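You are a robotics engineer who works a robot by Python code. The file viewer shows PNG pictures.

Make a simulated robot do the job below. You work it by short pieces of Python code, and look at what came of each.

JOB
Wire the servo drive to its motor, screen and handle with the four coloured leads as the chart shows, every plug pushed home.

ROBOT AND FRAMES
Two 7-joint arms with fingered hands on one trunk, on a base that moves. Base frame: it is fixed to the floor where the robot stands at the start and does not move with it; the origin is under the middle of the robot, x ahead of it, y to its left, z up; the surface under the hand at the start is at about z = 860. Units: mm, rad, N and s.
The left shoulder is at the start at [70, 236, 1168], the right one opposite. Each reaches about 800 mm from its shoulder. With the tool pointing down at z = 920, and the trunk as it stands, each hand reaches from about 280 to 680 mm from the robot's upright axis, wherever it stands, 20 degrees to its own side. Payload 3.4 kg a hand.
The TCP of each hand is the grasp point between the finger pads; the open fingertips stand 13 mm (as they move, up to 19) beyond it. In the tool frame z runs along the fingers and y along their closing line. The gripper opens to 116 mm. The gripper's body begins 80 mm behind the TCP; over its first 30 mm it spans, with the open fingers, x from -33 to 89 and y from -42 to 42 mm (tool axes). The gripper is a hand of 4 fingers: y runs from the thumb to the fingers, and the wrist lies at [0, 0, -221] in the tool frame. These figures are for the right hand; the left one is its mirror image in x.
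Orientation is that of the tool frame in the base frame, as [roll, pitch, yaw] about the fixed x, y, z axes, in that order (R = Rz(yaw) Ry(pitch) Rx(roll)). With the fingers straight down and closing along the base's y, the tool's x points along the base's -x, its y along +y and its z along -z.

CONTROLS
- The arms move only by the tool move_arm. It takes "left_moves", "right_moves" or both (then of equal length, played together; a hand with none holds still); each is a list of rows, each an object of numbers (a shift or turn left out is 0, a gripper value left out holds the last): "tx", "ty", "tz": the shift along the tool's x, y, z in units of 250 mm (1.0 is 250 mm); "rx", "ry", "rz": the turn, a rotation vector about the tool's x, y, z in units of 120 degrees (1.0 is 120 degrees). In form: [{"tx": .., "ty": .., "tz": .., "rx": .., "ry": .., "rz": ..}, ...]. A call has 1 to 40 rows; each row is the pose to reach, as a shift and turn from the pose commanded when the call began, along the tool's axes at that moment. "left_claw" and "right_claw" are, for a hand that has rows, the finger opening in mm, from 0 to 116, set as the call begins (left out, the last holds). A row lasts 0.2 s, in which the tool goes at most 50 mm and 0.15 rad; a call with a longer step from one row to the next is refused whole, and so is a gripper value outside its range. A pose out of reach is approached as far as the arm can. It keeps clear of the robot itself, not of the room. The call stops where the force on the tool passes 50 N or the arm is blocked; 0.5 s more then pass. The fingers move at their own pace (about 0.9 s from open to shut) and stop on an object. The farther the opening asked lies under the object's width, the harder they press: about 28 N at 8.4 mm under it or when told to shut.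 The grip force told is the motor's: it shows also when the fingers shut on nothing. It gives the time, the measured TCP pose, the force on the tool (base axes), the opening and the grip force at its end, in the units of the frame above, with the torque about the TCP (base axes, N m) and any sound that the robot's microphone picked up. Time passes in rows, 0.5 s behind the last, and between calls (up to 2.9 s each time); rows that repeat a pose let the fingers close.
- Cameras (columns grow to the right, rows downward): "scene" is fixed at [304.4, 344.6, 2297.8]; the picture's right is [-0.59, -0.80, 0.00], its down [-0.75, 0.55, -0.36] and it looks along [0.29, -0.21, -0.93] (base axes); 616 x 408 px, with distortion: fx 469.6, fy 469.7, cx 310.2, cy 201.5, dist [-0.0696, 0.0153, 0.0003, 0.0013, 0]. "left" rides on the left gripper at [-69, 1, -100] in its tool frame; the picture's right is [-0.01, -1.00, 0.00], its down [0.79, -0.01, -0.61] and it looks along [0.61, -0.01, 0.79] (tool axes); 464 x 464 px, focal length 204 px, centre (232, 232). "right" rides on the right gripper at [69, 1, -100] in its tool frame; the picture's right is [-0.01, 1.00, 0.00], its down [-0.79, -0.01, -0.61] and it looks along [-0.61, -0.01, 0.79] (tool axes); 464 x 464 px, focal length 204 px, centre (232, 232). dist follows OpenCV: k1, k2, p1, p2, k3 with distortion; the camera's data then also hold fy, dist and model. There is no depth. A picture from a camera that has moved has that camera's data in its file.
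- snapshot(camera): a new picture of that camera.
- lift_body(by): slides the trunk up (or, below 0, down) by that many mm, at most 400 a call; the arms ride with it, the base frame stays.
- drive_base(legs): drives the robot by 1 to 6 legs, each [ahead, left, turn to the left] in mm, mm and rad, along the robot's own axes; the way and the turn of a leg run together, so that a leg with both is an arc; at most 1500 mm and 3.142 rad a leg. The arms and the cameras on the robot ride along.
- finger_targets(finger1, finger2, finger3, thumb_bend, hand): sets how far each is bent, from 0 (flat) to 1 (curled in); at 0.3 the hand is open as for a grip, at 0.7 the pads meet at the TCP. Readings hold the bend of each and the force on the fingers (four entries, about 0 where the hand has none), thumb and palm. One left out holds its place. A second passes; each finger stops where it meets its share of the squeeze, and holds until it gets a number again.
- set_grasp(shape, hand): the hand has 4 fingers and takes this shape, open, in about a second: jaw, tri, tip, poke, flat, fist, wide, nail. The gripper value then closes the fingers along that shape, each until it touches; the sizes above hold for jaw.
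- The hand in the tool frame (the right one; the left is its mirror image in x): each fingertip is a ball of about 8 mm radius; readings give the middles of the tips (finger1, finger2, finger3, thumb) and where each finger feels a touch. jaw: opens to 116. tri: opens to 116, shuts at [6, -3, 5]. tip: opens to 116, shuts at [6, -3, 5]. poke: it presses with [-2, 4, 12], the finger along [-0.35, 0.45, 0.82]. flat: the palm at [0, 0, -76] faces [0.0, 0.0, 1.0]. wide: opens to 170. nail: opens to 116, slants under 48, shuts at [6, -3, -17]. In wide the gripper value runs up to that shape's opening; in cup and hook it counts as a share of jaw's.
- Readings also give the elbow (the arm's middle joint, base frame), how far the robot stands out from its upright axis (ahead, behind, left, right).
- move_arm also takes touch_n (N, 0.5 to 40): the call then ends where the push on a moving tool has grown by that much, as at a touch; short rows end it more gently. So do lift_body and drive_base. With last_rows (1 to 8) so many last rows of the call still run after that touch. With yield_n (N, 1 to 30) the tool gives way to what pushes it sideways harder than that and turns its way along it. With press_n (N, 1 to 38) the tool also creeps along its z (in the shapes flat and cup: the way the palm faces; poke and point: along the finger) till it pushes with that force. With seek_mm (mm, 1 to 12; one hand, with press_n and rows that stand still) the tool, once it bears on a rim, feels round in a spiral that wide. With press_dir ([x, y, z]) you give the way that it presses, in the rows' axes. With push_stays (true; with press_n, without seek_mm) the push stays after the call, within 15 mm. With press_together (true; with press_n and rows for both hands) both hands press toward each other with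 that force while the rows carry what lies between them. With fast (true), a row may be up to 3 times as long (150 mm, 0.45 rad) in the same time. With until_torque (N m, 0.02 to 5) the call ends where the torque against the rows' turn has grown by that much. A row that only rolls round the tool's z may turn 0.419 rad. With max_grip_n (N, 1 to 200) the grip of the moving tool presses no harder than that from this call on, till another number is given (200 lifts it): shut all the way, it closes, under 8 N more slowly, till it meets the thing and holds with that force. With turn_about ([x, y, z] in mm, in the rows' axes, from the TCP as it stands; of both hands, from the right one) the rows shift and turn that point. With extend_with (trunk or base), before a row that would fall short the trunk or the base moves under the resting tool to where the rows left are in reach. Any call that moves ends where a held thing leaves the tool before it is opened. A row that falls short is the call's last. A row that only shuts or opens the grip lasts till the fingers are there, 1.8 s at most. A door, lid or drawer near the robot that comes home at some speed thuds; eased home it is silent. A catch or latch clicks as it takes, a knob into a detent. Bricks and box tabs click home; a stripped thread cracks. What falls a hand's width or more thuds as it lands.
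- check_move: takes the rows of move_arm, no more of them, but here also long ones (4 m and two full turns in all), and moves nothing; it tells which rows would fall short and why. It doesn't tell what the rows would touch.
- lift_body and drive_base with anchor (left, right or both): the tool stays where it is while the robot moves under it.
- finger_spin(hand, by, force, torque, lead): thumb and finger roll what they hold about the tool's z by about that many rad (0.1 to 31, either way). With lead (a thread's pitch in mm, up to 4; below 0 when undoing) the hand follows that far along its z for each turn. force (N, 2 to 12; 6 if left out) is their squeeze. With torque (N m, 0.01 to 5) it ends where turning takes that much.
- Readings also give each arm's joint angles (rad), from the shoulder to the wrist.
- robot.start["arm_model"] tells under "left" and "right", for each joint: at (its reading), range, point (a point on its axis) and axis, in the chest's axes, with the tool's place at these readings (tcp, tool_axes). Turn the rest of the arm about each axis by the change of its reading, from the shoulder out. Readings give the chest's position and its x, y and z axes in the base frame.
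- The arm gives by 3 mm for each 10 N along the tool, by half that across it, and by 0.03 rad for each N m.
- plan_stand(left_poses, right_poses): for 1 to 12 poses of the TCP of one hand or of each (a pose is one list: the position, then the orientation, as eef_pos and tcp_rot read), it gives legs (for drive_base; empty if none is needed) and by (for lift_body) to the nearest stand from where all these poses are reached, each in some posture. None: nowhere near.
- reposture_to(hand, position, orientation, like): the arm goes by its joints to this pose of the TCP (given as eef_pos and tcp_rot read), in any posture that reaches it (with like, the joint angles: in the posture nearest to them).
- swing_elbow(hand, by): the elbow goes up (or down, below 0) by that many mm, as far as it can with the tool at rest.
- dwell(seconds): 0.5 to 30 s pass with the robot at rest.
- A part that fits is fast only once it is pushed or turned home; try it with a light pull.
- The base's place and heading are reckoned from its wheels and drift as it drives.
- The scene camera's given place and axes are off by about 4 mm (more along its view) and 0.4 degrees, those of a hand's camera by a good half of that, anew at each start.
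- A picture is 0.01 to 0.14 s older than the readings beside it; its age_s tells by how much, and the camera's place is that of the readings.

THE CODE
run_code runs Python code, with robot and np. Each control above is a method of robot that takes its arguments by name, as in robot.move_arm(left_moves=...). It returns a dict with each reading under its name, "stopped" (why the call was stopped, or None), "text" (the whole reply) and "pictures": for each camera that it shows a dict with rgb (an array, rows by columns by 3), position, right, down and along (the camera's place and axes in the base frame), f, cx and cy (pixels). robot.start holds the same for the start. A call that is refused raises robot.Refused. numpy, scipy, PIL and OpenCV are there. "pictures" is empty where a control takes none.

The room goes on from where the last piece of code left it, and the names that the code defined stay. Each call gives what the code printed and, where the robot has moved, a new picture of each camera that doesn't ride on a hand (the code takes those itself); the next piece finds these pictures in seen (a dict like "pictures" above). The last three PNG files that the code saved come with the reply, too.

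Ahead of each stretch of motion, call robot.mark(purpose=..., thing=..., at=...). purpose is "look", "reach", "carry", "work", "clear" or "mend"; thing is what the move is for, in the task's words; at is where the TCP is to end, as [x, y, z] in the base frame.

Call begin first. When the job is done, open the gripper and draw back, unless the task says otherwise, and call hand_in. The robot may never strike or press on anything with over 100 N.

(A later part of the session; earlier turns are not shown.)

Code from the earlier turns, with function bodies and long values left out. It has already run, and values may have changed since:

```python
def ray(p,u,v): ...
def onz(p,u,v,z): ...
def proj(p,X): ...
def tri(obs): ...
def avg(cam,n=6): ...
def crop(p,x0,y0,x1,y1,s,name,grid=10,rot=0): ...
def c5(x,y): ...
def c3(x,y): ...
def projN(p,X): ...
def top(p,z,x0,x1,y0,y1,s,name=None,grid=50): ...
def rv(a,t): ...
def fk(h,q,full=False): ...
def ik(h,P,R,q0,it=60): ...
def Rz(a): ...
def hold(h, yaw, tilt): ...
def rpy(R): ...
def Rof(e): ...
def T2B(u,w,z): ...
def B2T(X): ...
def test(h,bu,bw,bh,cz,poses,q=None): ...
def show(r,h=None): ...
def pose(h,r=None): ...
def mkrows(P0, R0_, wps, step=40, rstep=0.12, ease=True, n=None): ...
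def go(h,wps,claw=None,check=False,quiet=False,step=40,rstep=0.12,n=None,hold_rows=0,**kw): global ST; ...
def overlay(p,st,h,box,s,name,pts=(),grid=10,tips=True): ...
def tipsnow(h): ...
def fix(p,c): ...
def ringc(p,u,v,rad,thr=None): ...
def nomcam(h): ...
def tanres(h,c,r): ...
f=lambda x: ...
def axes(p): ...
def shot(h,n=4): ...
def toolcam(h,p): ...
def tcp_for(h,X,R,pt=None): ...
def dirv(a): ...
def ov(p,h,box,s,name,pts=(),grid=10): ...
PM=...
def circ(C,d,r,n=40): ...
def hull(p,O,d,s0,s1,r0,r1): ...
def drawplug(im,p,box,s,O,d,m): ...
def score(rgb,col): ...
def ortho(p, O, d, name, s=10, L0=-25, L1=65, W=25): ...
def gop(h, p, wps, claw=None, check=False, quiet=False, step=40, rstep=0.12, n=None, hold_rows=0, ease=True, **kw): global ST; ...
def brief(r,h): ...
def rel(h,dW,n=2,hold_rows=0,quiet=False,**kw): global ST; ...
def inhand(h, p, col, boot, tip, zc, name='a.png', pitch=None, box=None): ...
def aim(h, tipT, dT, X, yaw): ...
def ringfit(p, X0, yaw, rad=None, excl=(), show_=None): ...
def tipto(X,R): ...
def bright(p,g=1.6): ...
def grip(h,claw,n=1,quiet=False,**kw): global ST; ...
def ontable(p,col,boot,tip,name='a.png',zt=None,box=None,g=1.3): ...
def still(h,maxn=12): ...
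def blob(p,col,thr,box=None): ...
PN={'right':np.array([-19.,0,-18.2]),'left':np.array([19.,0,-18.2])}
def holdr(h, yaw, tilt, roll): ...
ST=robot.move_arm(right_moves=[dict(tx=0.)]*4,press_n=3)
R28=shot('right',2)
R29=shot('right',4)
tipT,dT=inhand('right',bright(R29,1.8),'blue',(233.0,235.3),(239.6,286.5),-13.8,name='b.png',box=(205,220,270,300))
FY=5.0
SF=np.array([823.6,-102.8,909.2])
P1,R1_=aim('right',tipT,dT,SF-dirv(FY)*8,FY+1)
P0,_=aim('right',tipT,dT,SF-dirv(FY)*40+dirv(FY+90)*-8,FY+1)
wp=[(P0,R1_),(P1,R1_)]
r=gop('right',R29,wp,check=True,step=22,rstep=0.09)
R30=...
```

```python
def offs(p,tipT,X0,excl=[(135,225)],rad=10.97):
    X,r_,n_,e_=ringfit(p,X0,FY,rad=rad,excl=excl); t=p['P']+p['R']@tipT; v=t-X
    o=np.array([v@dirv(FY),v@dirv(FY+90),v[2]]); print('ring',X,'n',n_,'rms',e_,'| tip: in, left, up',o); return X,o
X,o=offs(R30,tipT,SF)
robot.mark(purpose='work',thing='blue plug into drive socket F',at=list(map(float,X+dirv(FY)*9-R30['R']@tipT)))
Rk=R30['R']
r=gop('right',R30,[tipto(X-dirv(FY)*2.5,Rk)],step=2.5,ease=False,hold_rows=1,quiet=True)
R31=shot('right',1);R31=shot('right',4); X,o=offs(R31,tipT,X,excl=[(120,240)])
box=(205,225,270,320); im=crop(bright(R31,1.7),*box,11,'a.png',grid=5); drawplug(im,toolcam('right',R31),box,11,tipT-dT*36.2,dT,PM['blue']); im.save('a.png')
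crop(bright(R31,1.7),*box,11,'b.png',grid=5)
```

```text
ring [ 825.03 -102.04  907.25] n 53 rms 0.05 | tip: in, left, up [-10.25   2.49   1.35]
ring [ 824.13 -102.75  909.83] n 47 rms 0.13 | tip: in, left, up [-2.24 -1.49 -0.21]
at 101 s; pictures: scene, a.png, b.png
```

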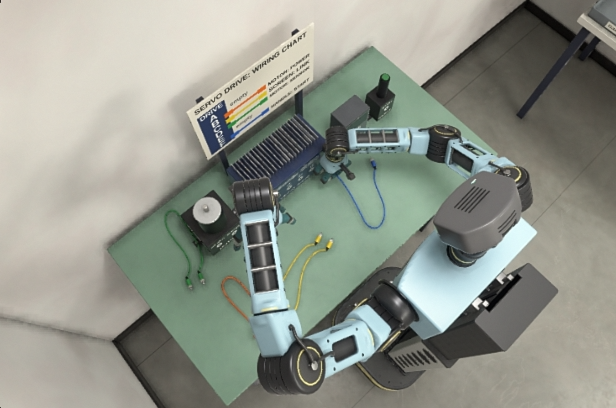

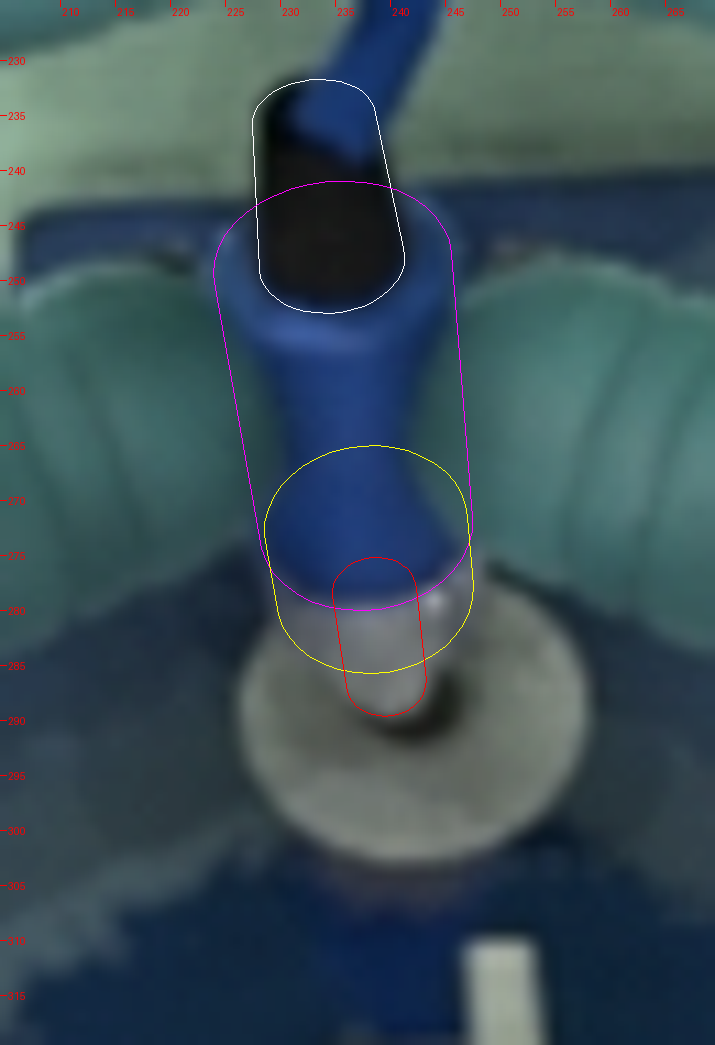

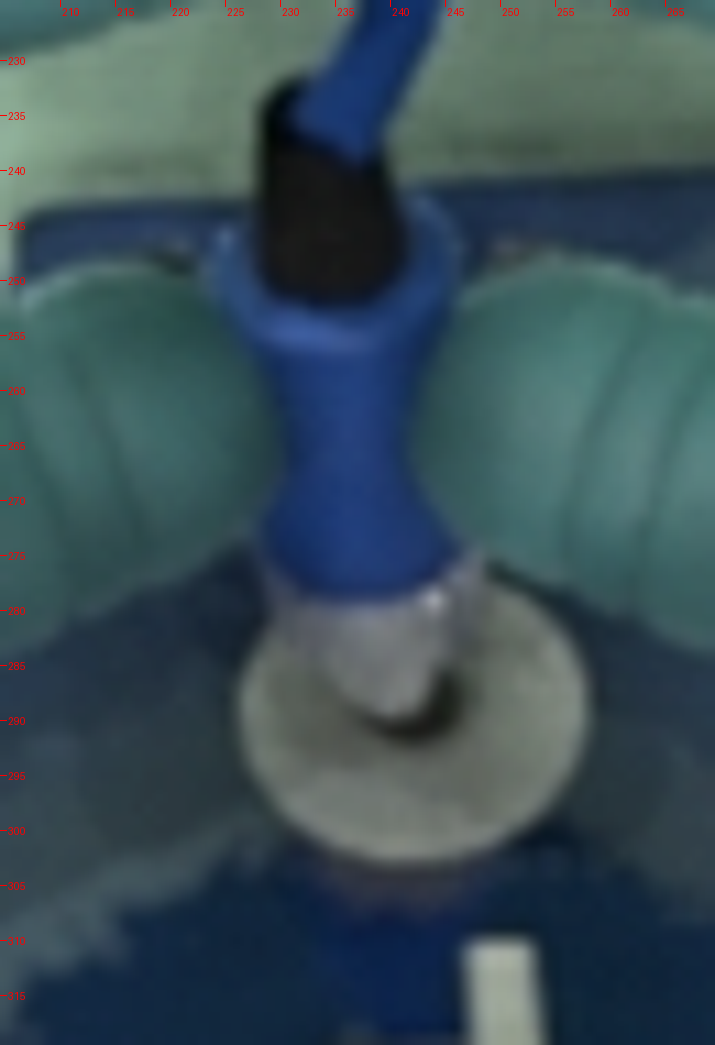

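```python
def ilu(a,b,c): return dirv(FY)*a+dirv(FY+90)*b+np.array([0,0,c])
rel('right',ilu(1.2,1.3,0.2),n=1,hold_rows=1,quiet=True)
R32=shot('right',1);R32=shot('right',4); X,o=offs(R32,tipT,X,excl=[(120,240)]); print(ST['right_wrist_force'],ST.get('right_mean force'))
crop(bright(R32,1.7),*box,11,'b.png',grid=5)
```

```text
ring [ 825.82 -100.96  908.74] n 47 rms 0.1 | tip: in, left, up [-1.54 -0.18  0.93]
[-2.4, -0.2, 0.0] None
at 102 s; pictures: scene, b.png
```

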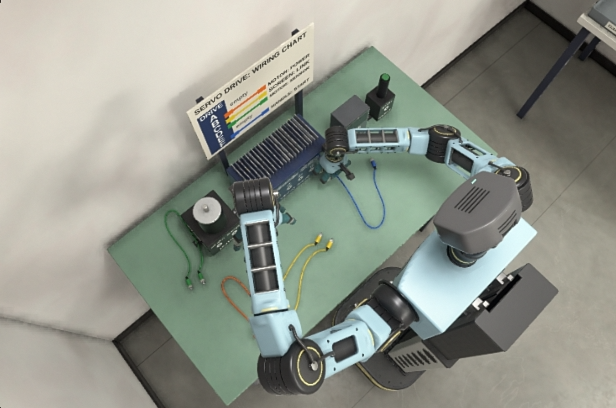

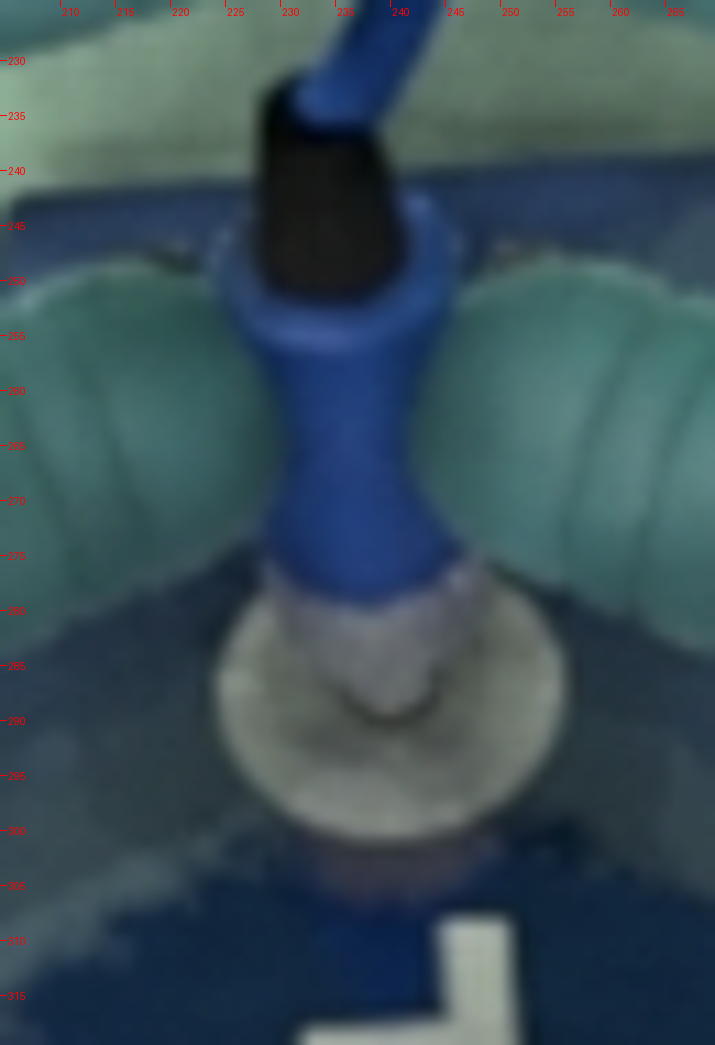

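```python
rel('right',ilu(3.0,0,0),n=6,hold_rows=2,touch_n=7)
R33=shot('right',1);R33=shot('right',4); X,o=offs(R33,tipT,X,excl=[(110,250)])
crop(bright(R33,1.7),*box,11,'b.png',grid=5)
```

```text
stopped: None | t 103.6
   right_eef_pos: [779.9, -103.2, 895.1]
   right_tcp_rot: [3.139, 0.031, -3.119]
   right_wrist_force: [-4.0, -0.3, 0.4]
   right_mean force: [-5.17, -1.08, 0.96]
   right_moment: [0.05, -0.11, -0.06]
   right_finger_force: 16.2
   right_bend: [0.75, 0.74, 0.73, 0.55]
   right_finger forces: [0.0, 12.3, 13.4, 0.0, 0.0, 0.0]
   right_fingertips: [[18.5, 9.1, -17.4], [-19.6, 11.2, -18.5], [-18.6, -11.1, -17.5], [19.0, -5.2, -17.4]]
   right_touch: [-, [-18.6, 4.8, -16.5], [-17.7, -6.4, -16.8], -]
   right_joint angles: [0.944, 0.298, -1.112, 1.361, -2.229, 1.632, 2.536]
ring [ 825.21 -102.73  906.96] n 43 rms 0.1 | tip: in, left, up [-0.32  0.42  0.84]
at 104 s; pictures: scene, b.png
```

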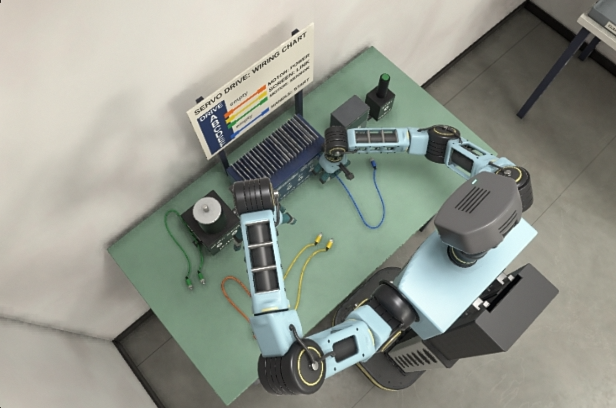

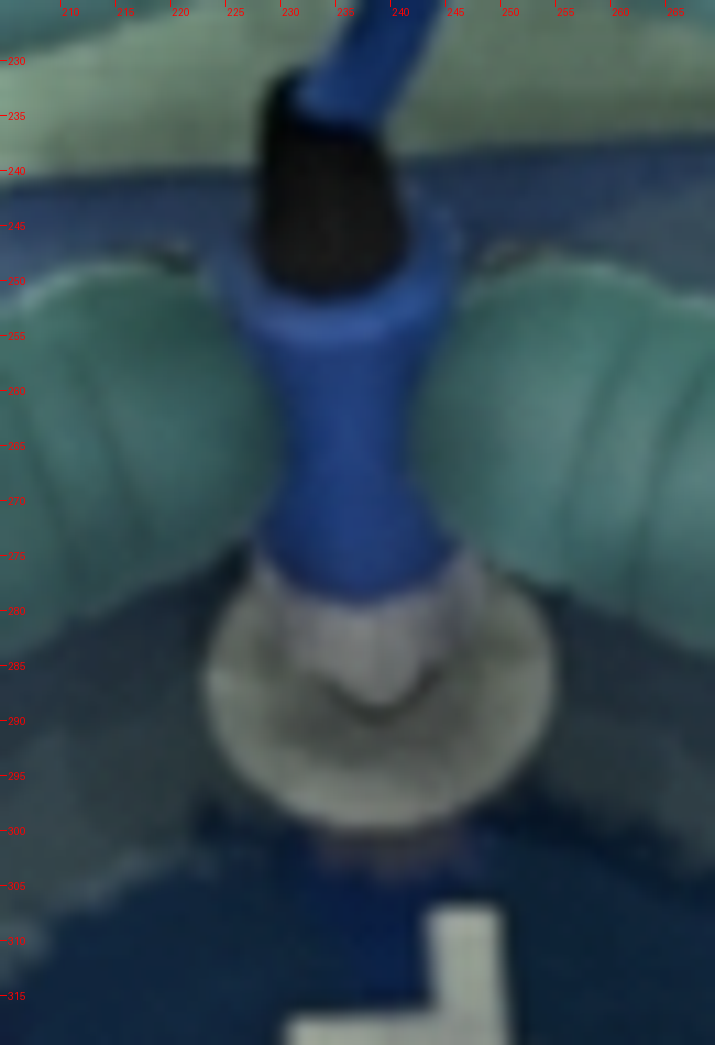

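```python
rel('right',ilu(4.0,0,0),n=8,hold_rows=2,touch_n=7)
R34=shot('right',1);R34=shot('right',4); X,o=offs(R34,tipT,X,excl=[(100,260)])
crop(bright(R34,1.7),*box,11,'b.png',grid=5)
```

```text
stopped: None | t 105.8
   right_eef_pos: [781.4, -103.8, 894.2]
   right_tcp_rot: [3.139, 0.033, -3.119]
   right_wrist_force: [-10.5, -1.3, 0.9]
   right_mean force: [-10.31, -1.2, 1.25]
   right_moment: [0.04, -0.2, -0.06]
   right_finger_force: 15.7
   right_bend: [0.75, 0.74, 0.73, 0.56]
   right_finger forces: [0.0, 12.7, 13.8, 0.0, 0.0, 0.1]
   right_fingertips: [[18.5, 9.1, -17.4], [-19.6, 11.2, -18.5], [-18.6, -11.1, -17.5], [19.0, -5.2, -17.4]]
   right_touch: [-, [-18.6, 4.9, -16.9], [-18.3, -6.1, -16.7], -]
   right_joint angles: [0.949, 0.291, -1.112, 1.342, -2.229, 1.627, 2.525]
ring [ 826.49 -102.52  907.27] n 33 rms 0.14 | tip: in, left, up [0.64 0.63 1.55]
at 106 s; pictures: scene, b.png
```

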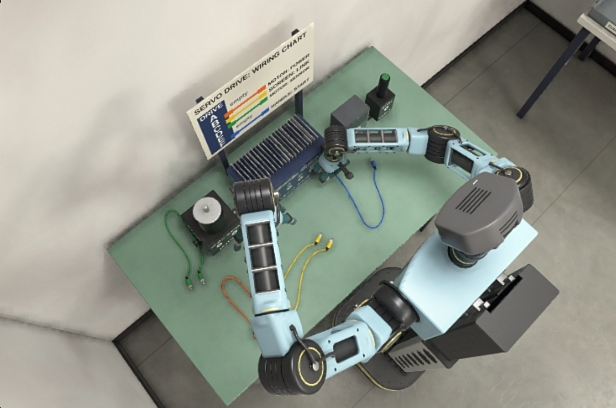

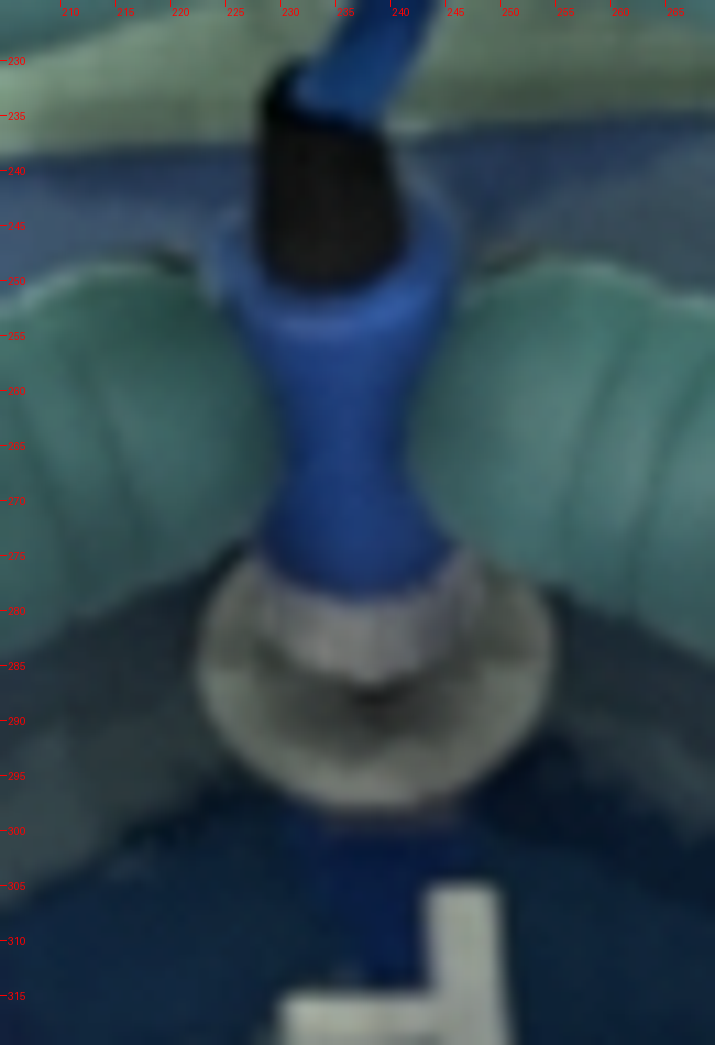

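```python
rel('right',ilu(5.0,0,0),n=8,hold_rows=2,touch_n=7)
R35=shot('right',1);R35=shot('right',4); X,o=offs(R35,tipT,X,excl=[(90,270)])
crop(bright(R35,1.7),*box,11,'b.png',grid=5)
```

```text
stopped: None | t 108.0
   right_eef_pos: [786.8, -102.9, 894.5]
   right_tcp_rot: [3.139, 0.033, -3.119]
   right_wrist_force: [-12.6, -1.2, 2.3]
   right_mean force: [-12.63, -1.66, 2.68]
   right_moment: [0.04, -0.27, -0.07]
   right_finger_force: 16.0
   right_bend: [0.75, 0.74, 0.73, 0.56]
   right_finger forces: [0.0, 12.7, 14.6, 0.0, 0.0, 0.0]
   right_fingertips: [[18.5, 9.1, -17.4], [-19.6, 11.2, -18.5], [-18.6, -11.1, -17.5], [19.0, -5.2, -17.4]]
   right_touch: [-, [-19.2, 5.6, -16.5], [-18.4, -6.8, -17.5], -]
   right_joint angles: [0.96, 0.279, -1.112, 1.311, -2.227, 1.62, 2.512]
   heard: snap
ring [ 824.   -101.95  908.03] n 24 rms 0.08 | tip: in, left, up [6.85 0.71 1.47]
at 108 s; pictures: scene, b.png
```

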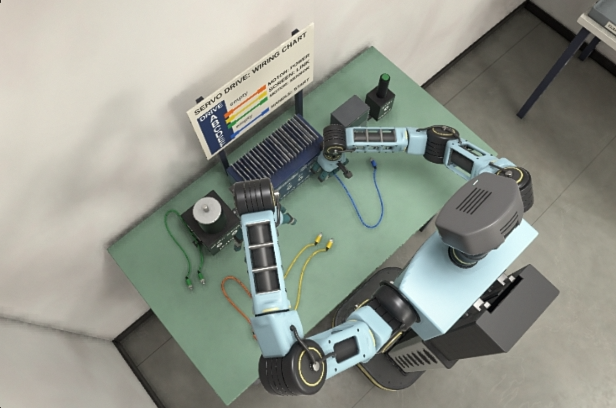

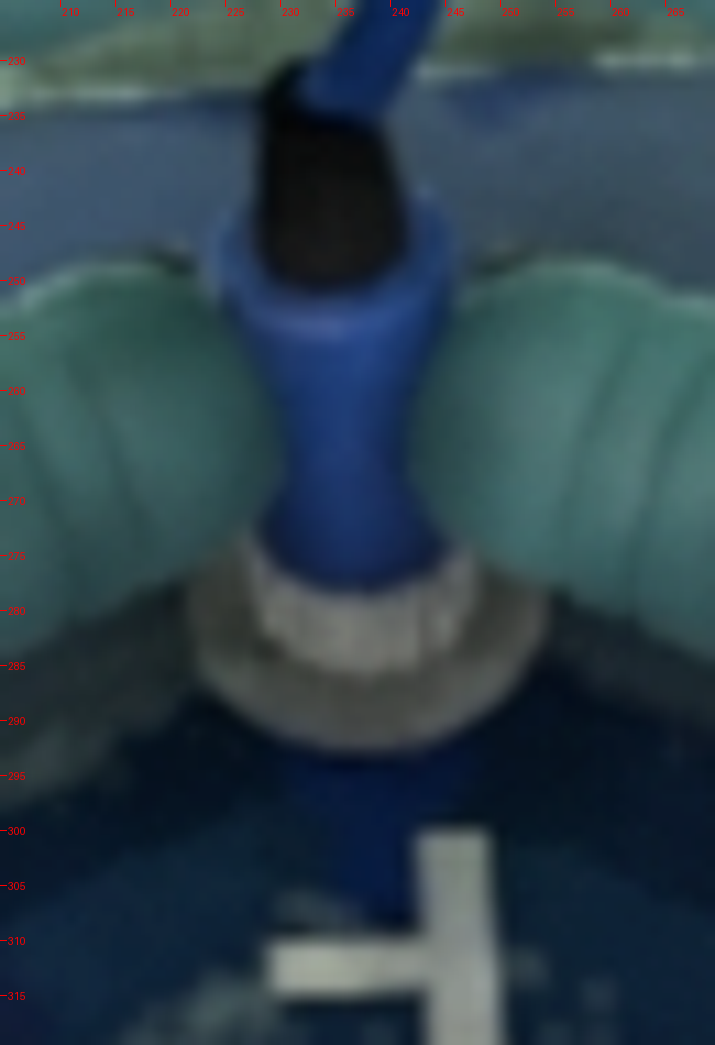

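```python
rel('right',ilu(2.0,0,0),n=3,hold_rows=2,touch_n=5)
R36=shot('right',1);R36=shot('right',3); X,o=offs(R36,tipT,X,excl=[(90,270)])
crop(bright(R36,1.7),*box,11,'a.png',grid=5)
f=-np.array(ST['right_mean force'])@dirv(FY); print('push',f)
```

```text
stopped: None | t 109.2
   right_eef_pos: [787.1, -102.9, 894.9]
   right_tcp_rot: [3.139, 0.037, -3.119]
   right_wrist_force: [-15.2, -2.1, 1.6]
   right_mean force: [-14.58, -1.95, 1.98]
   right_moment: [0.03, -0.29, -0.04]
   right_finger_force: 16.1
   right_bend: [0.75, 0.74, 0.73, 0.56]
   right_finger forces: [0.0, 12.6, 14.5, 0.0, 0.0, 0.0]
   right_fingertips: [[18.5, 9.1, -17.4], [-19.6, 11.2, -18.5], [-18.6, -11.1, -17.5], [19.0, -5.2, -17.4]]
   right_touch: [-, [-18.6, 5.1, -17.2], [-18.4, -6.8, -17.2], -]
   right_joint angles: [0.962, 0.278, -1.112, 1.309, -2.227, 1.62, 2.51]
ring [ 819.7  -102.27  910.92] n 23 rms 0.08 | tip: in, left, up [11.53  0.68 -1.04]
push 14.694472396535582
at 109 s; pictures: scene, a.png
```

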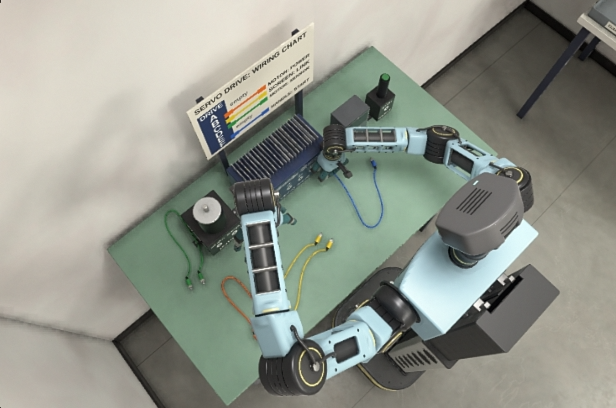

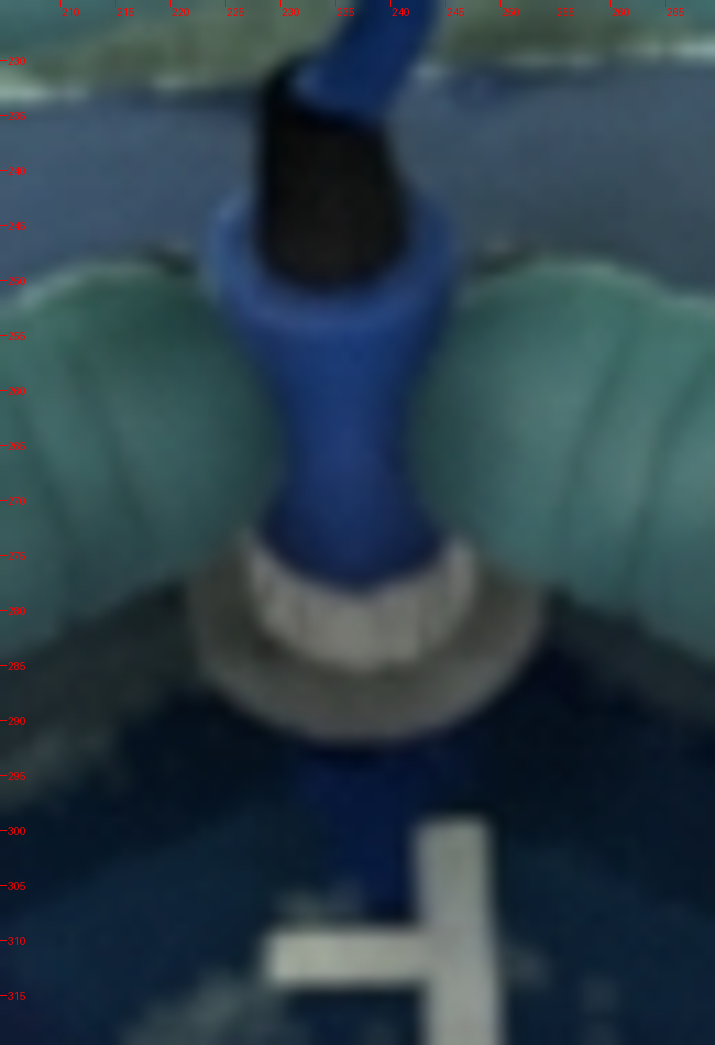

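```python
rel('right',ilu(2.5,0,0),n=3,hold_rows=2,touch_n=6)
R37=shot('right',1);R37=shot('right',3)
def prof(p,u0,u1,v0,v1):
    g=p['rgb'][v0:v1,u0:u1].astype(float).mean(1); return g
for p in (R34,R35,R36,R37): print(prof(p,236,240,274,298).sum(1).round().astype(int))
crop(bright(R37,1.7),*box,11,'a.png',grid=5)
```

```text
stopped: None | t 110.8
   right_eef_pos: [788.9, -102.3, 896.0]
   right_tcp_rot: [3.139, 0.036, -3.118]
   right_wrist_force: [-16.2, -1.1, 5.5]
   right_mean force: [-18.21, -2.55, 4.42]
   right_moment: [-0.03, -0.31, -0.08]
   right_finger_force: 5.2
   right_bend: [0.75, 0.75, 0.73, 0.56]
   right_finger forces: [0.0, 5.5, 8.7, 0.0, 0.1, 0.0]
   right_fingertips: [[18.5, 9.1, -17.4], [-19.0, 9.5, -18.8], [-19.5, -11.7, -18.1], [18.7, -5.1, -16.9]]
   right_touch: [-, [-19.3, 5.5, -16.2], [-17.6, -7.0, -15.6], -]
   right_joint angles: [0.967, 0.271, -1.112, 1.293, -2.227, 1.616, 2.505]
[122 117 114 108 107 138 181 200 200 196 194 189 161  97  64  77  83  98 112 130 159 189 202 190]
[ 96  93  85  76  91 149 187 196 200 200 197 181 138 118 117 121 121 126 120  69  36  47  52  54]
[ 89  86  78  75 107 158 192 199 202 204 193 160 118 114 117 119 121 114  68  32  35  47  50  52]
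[ 68 156 226 184 148 150 155 156 129  98 101 106 105 110  98  54  24  27  29  30  33  38  41  45]
at 111 s; pictures: scene, a.png
```

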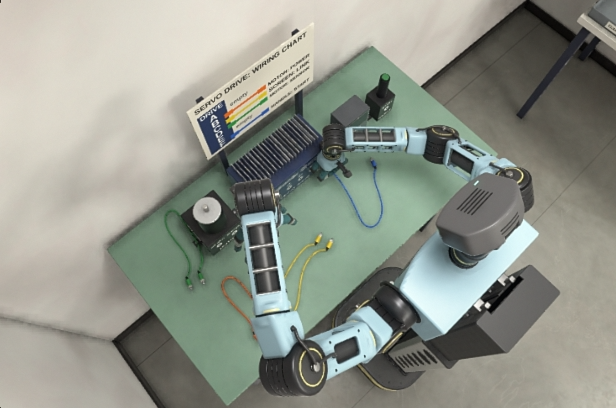

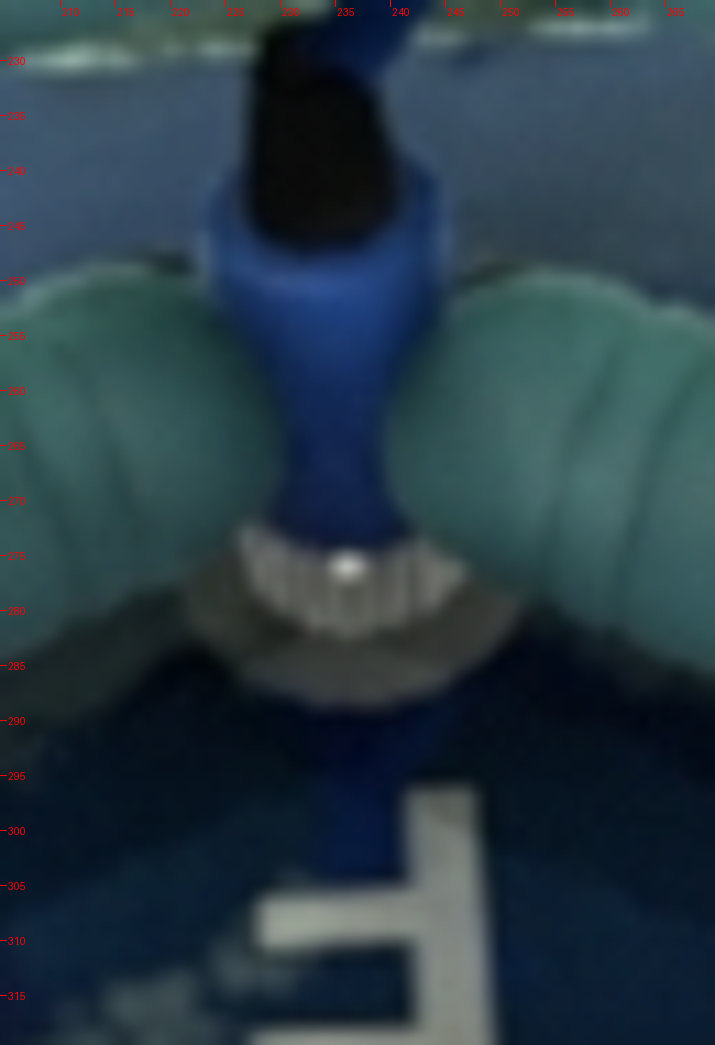

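```python
rel('right',ilu(-10.5,0,0),n=5,hold_rows=2)
R38=shot('right',1);R38=shot('right',3)
print(prof(R38,236,240,274,298).sum(1).round().astype(int))
crop(bright(R38,1.7),*box,11,'a.png',grid=5)
```

```text
stopped: None | t 112.4
   right_eef_pos: [786.9, -102.9, 895.5]
   right_tcp_rot: [3.137, 0.034, -3.12]
   right_wrist_force: [2.9, 0.8, 3.1]
   right_mean force: [2.4, 0.42, 3.35]
   right_moment: [0.01, -0.06, -0.02]
   right_finger_force: 4.5
   right_bend: [0.74, 0.74, 0.73, 0.56]
   right_finger forces: [0.1, 4.0, 4.2, 0.1, 0.1, 0.0]
   right_fingertips: [[18.5, 9.1, -17.4], [-18.6, 10.3, -19.5], [-19.1, -11.4, -17.8], [18.7, -5.1, -16.9]]
   right_touch: [-, [-19.2, 4.5, -15.2], [-18.1, -6.3, -14.1], -]
   right_joint angles: [0.956, 0.29, -1.11, 1.339, -2.227, 1.628, 2.524]
[ 86  80  92 130 154 158 161 169 181 170 130 114 122 125 124 125 130 116  66  35  40  46  51  55]
at 112 s; pictures: scene, a.png
```

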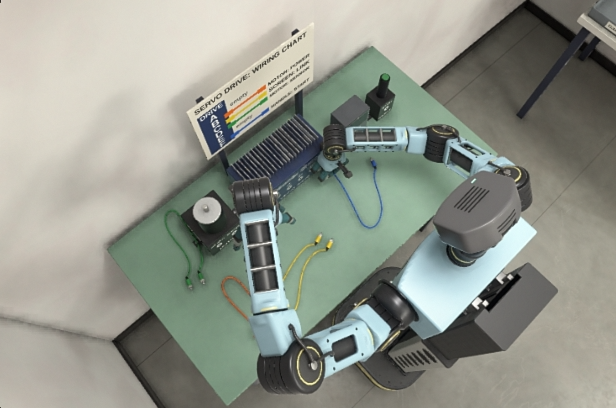

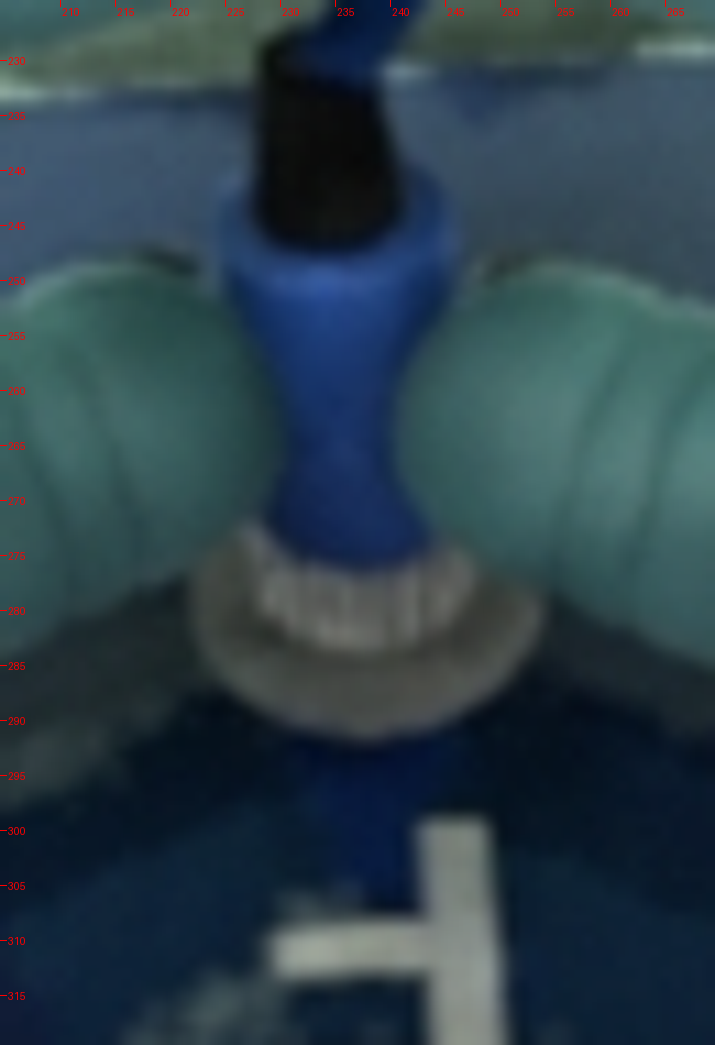

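```python
robot.mark(purpose='clear',thing='blue plug in socket F',at=[760,-110,935])
grip('right',34,n=1,max_grip_n=200)
R39=shot('right',1);R39=shot('right',4)
print(prof(R39,236,240,274,298).sum(1).round().astype(int))
X,o=offs(R39,tipT,SF,excl=[(115,245)])
im=crop(bright(R39,1.7),*box,11,'a.png',grid=5); drawplug(im,R39,box,11,X-dirv(FY)*27.2,dirv(FY),PM['blue']); im.save('b.png')
```

```text
stopped: None | t 113.8
   right_eef_pos: [787.1, -102.9, 895.9]
   right_tcp_rot: [3.139, 0.033, -3.12]
   right_wrist_force: [-0.4, -0.2, -0.5]
   right_mean force: [-0.43, 0.25, 0.49]
   right_moment: [0.02, 0.01, 0.01]
   right_finger_force: 0.0
   right_bend: [0.62, 0.62, 0.62, 0.48]
   right_finger forces: [0.0, 0.0, 0.0, 0.1, 0.0, 0.1]
   right_fingertips: [[19.4, 25.6, -17.3], [-19.0, 25.3, -16.8], [-18.7, -24.7, -17.4], [18.8, -25.4, -16.7]]
   right_joint angles: [0.958, 0.288, -1.11, 1.333, -2.225, 1.63, 2.522]
   opening 33.8
[140 149 188 209 204 201 200 200 196 182 164 176 197 217 237 257 251 154  73  72  74  73  74  76]
ring [ 823.91 -101.03  908.65] n 45 rms 0.11 | tip: in, left, up [6.74 0.61 2.79]
at 114 s; pictures: scene, a.png, b.png
```

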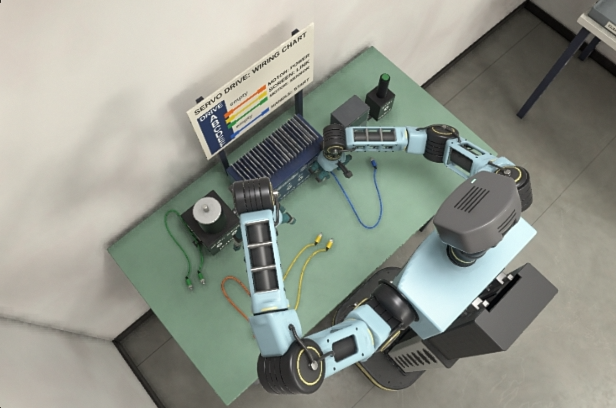

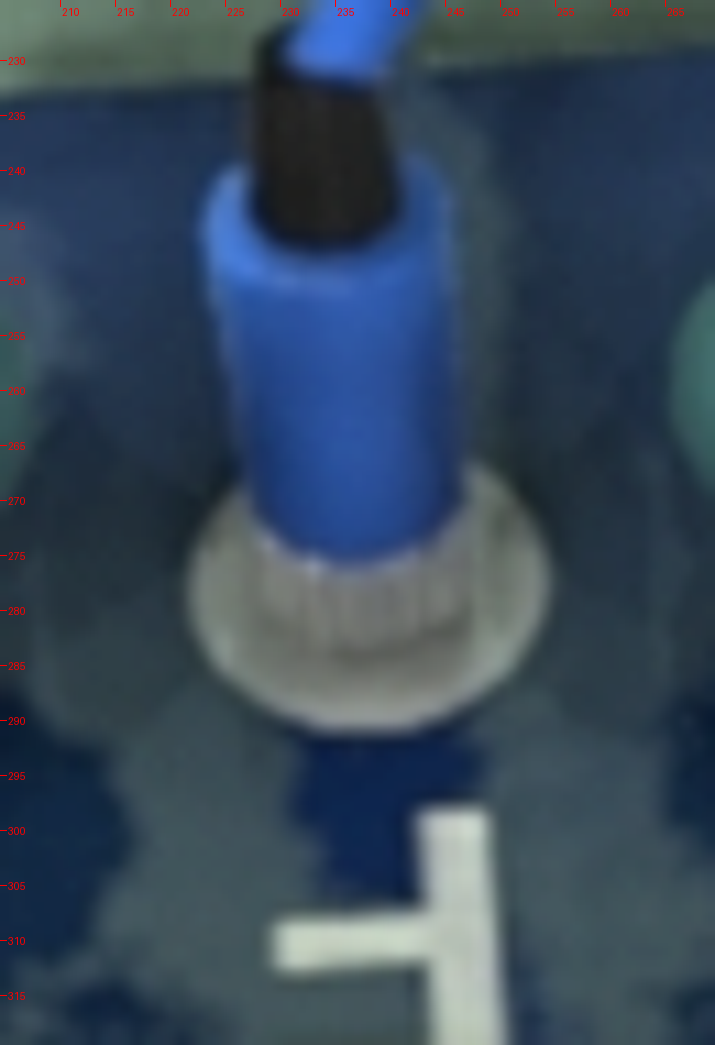

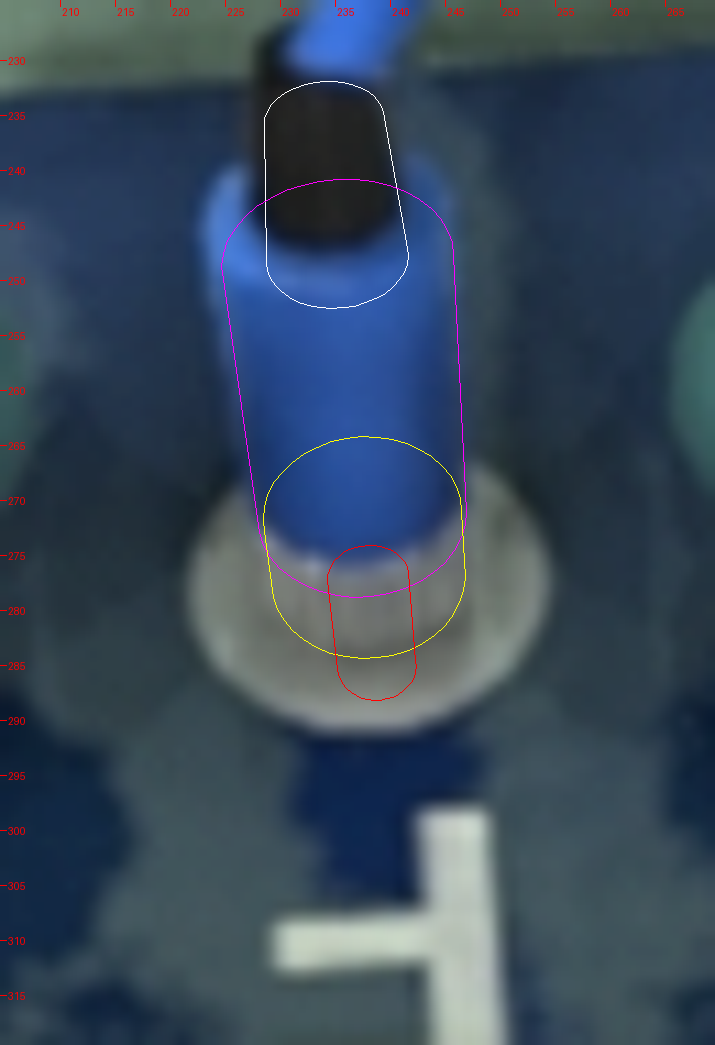

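```python
o_,d_=ray(R39,234.0,244.6); Re=o_+d_*((X-dirv(FY)*28-o_)@dirv(FY))/(d_@dirv(FY)); print(Re,(Re-X)@dirv(FY+90),Re[2]-X[2])
G=X+(Re-X)*(19.5/28)
robot.mark(purpose='work',thing='blue plug pressed home in socket F',at=list(map(float,G-R39['R']@np.array([-19,0,-17.5]))))
gop('right',R39,[(G-R39['R']@np.array([-19,0,-17.5]),R39['R'])],n=2,ease=False,claw=22,quiet=True)
grip('right',0,n=1,max_grip_n=20)
R40=shot('right',1);R40=shot('right',3)
crop(bright(R40,1.7),*box,11,'a.png',grid=5)
rel('right',ilu(7,0,0),n=5,hold_rows=2,touch_n=12)
R41=shot('right',1);R41=shot('right',3)
crop(bright(R41,1.7),*box,11,'b.png',grid=5)
for p in (R40,R41): print(prof(p,236,240,274,304).sum(1).round().astype(int))
```

```text
[ 796.07 -104.08  906.6 ] -0.6038454848081036 -2.048491064477048
stopped: None | t 116.6
   right_eef_pos: [785.8, -104.7, 883.8]
   right_tcp_rot: [-3.14, 0.026, -3.121]
   right_wrist_force: [0.3, 1.8, -0.9]
   right_mean force: [-0.3, 0.07, 0.02]
   right_moment: [-0.01, 0.21, 0.01]
   right_finger_force: 19.7
   right_bend: [0.76, 0.76, 0.75, 0.58]
   right_finger forces: [0.0, 11.4, 11.2, 0.1, 0.0, 0.0]
   right_fingertips: [[19.1, 7.2, -18.3], [-18.9, 7.3, -18.8], [-18.9, -8.7, -17.7], [19.3, -3.2, -18.1]]
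   right_touch: [-, [-18.5, 3.3, -22.7], [-19.5, -5.9, -23.5], -]
   right_joint angles: [0.946, 0.283, -1.121, 1.309, -2.232, 1.607, 2.513]
   opening 0.1
stopped: None | t 118.2
   right_eef_pos: [789.9, -103.1, 881.0]
   right_tcp_rot: [3.14, 0.024, -3.118]
   right_wrist_force: [-9.3, -0.4, -6.0]
   right_mean force: [-10.91, -0.74, -6.65]
   right_moment: [0.04, 0.02, 0.0]
   right_finger_force: 19.8
   right_bend: [0.76, 0.78, 0.77, 0.58]
   right_finger forces: [0.0, 11.9, 11.7, 0.0, 0.0, 0.0]
   right_fingertips: [[19.1, 7.2, -18.3], [-18.7, 4.2, -20.2], [-19.8, -5.2, -19.1], [19.3, -3.2, -18.1]]
   right_touch: [-, [-19.4, 1.4, -22.7], [-19.1, -3.4, -23.1], -]
   right_joint angles: [0.953, 0.267, -1.121, 1.274, -2.232, 1.595, 2.496]
[127 121 120 117 115 114 115 116 115 113 112 110 110 109 107 103 101 101 100  97  97 136 183 205 205 204 201 176 132 118]
[112 130 142 154 144 121 110 110 107 104 103 101 100 101  98  96  97  93  91  84  78  76  72  73 123 189 209 210 212 201]
at 118 s; pictures: scene, a.png, b.png
```

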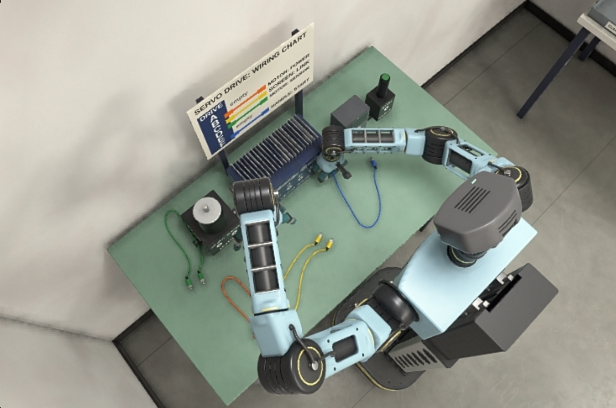

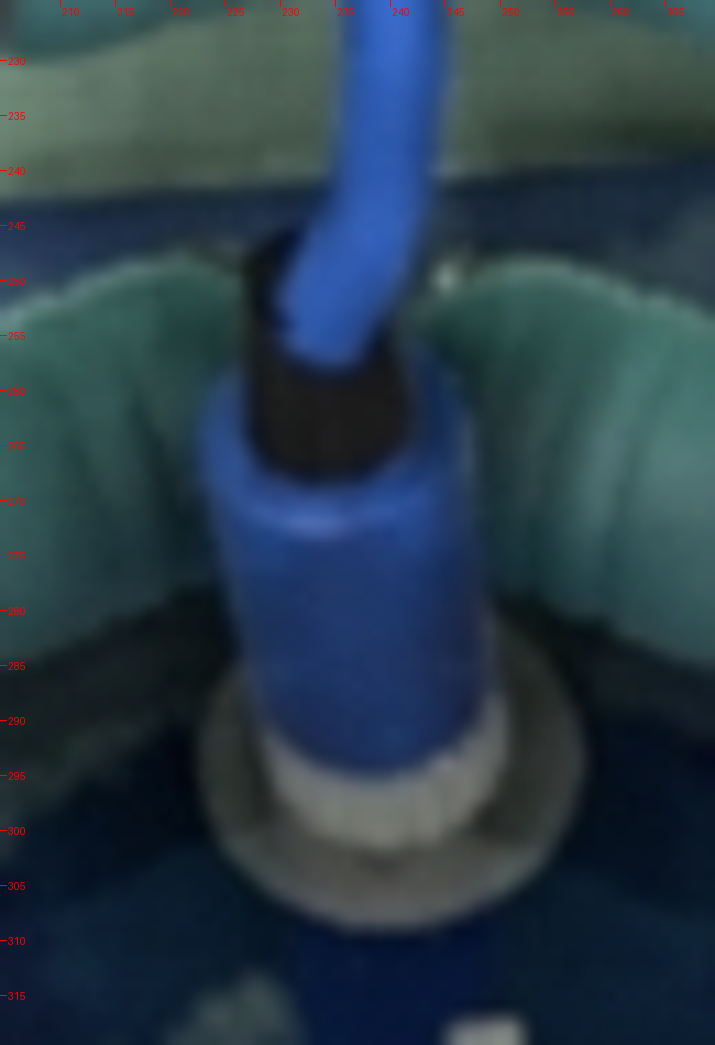

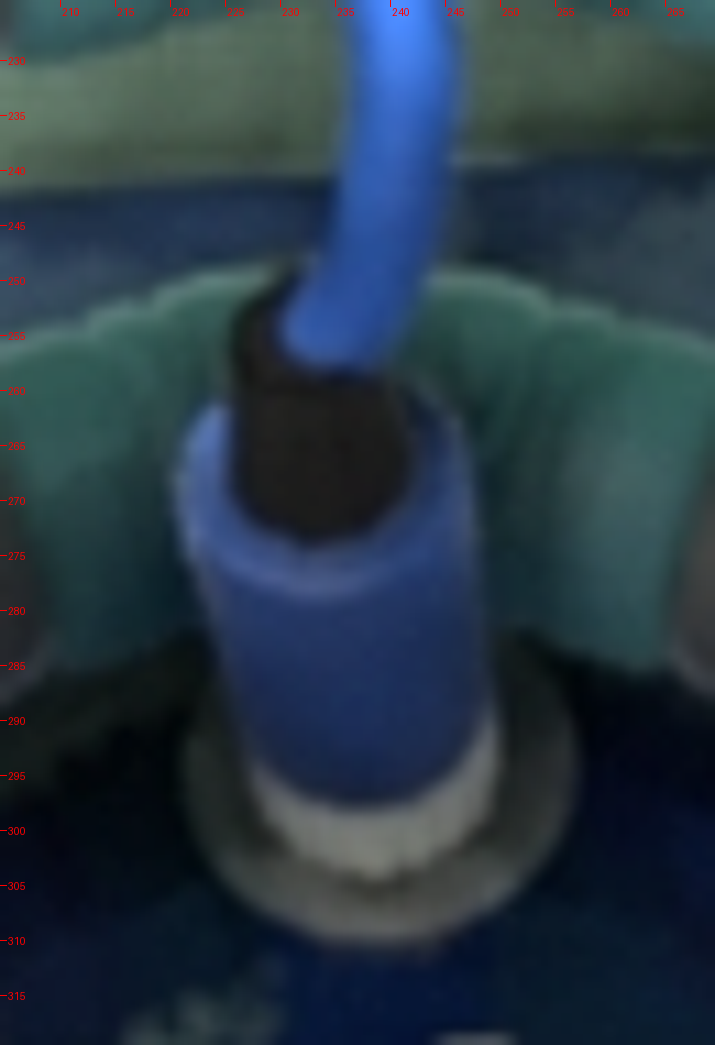

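```python
rel('right',ilu(-6,0,1.5),n=2,hold_rows=1)
robot.mark(purpose='clear',thing='blue plug in socket F',at=[760,-110,935])
grip('right',36,n=1,max_grip_n=200)
R42=shot('right',1);R42=shot('right',4)
X,o=offs(R42,tipT,SF,excl=[(115,245)])
im=crop(bright(R42,1.7),*box,11,'a.png',grid=5); drawplug(im,R42,box,11,X-dirv(FY)*27.2,dirv(FY),PM['blue']); im.save('b.png')
```

```text
stopped: None | t 119.0
   right_eef_pos: [788.9, -103.8, 883.3]
   right_tcp_rot: [-3.141, 0.021, -3.118]
   right_wrist_force: [-0.8, 2.9, -5.9]
   right_moment: [-0.1, 0.3, 0.04]
   right_finger_force: 20.6
   right_bend: [0.76, 0.78, 0.77, 0.58]
   right_finger forces: [0.0, 12.5, 11.9, 0.1, 0.1, 0.0]
   right_fingertips: [[19.1, 7.2, -18.3], [-19.0, 3.7, -18.7], [-19.8, -5.2, -19.1], [19.3, -3.2, -18.1]]
   right_touch: [-, [-18.8, 2.2, -23.8], [-19.0, -1.5, -22.8], -]
   right_joint angles: [0.948, 0.279, -1.121, 1.3, -2.231, 1.606, 2.506]
stopped: None | t 121.0
   right_eef_pos: [787.1, -104.5, 881.7]
   right_tcp_rot: [-3.139, 0.011, -3.119]
   right_wrist_force: [-0.9, -0.3, -0.4]
   right_mean force: [0.37, 0.31, -1.4]
   right_moment: [-0.03, -0.01, -0.01]
   right_finger_force: 0.0
   right_bend: [0.61, 0.61, 0.61, 0.48]
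   right_finger forces: [0.0, 0.1, 0.0, 0.0, 0.1, 0.0]
   right_fingertips: [[18.9, 25.1, -17.0], [-18.7, 25.1, -16.6], [-18.6, -25.2, -16.4], [19.5, -25.0, -16.8]]
   right_joint angles: [0.953, 0.267, -1.121, 1.274, -2.224, 1.607, 2.496]
   opening 35.1
ring [ 826.59 -101.69  907.96] n 30 rms 0.13 | tip: in, left, up [  7.68   0.11 -12.11]
at 121 s; pictures: scene, a.png, b.png
```

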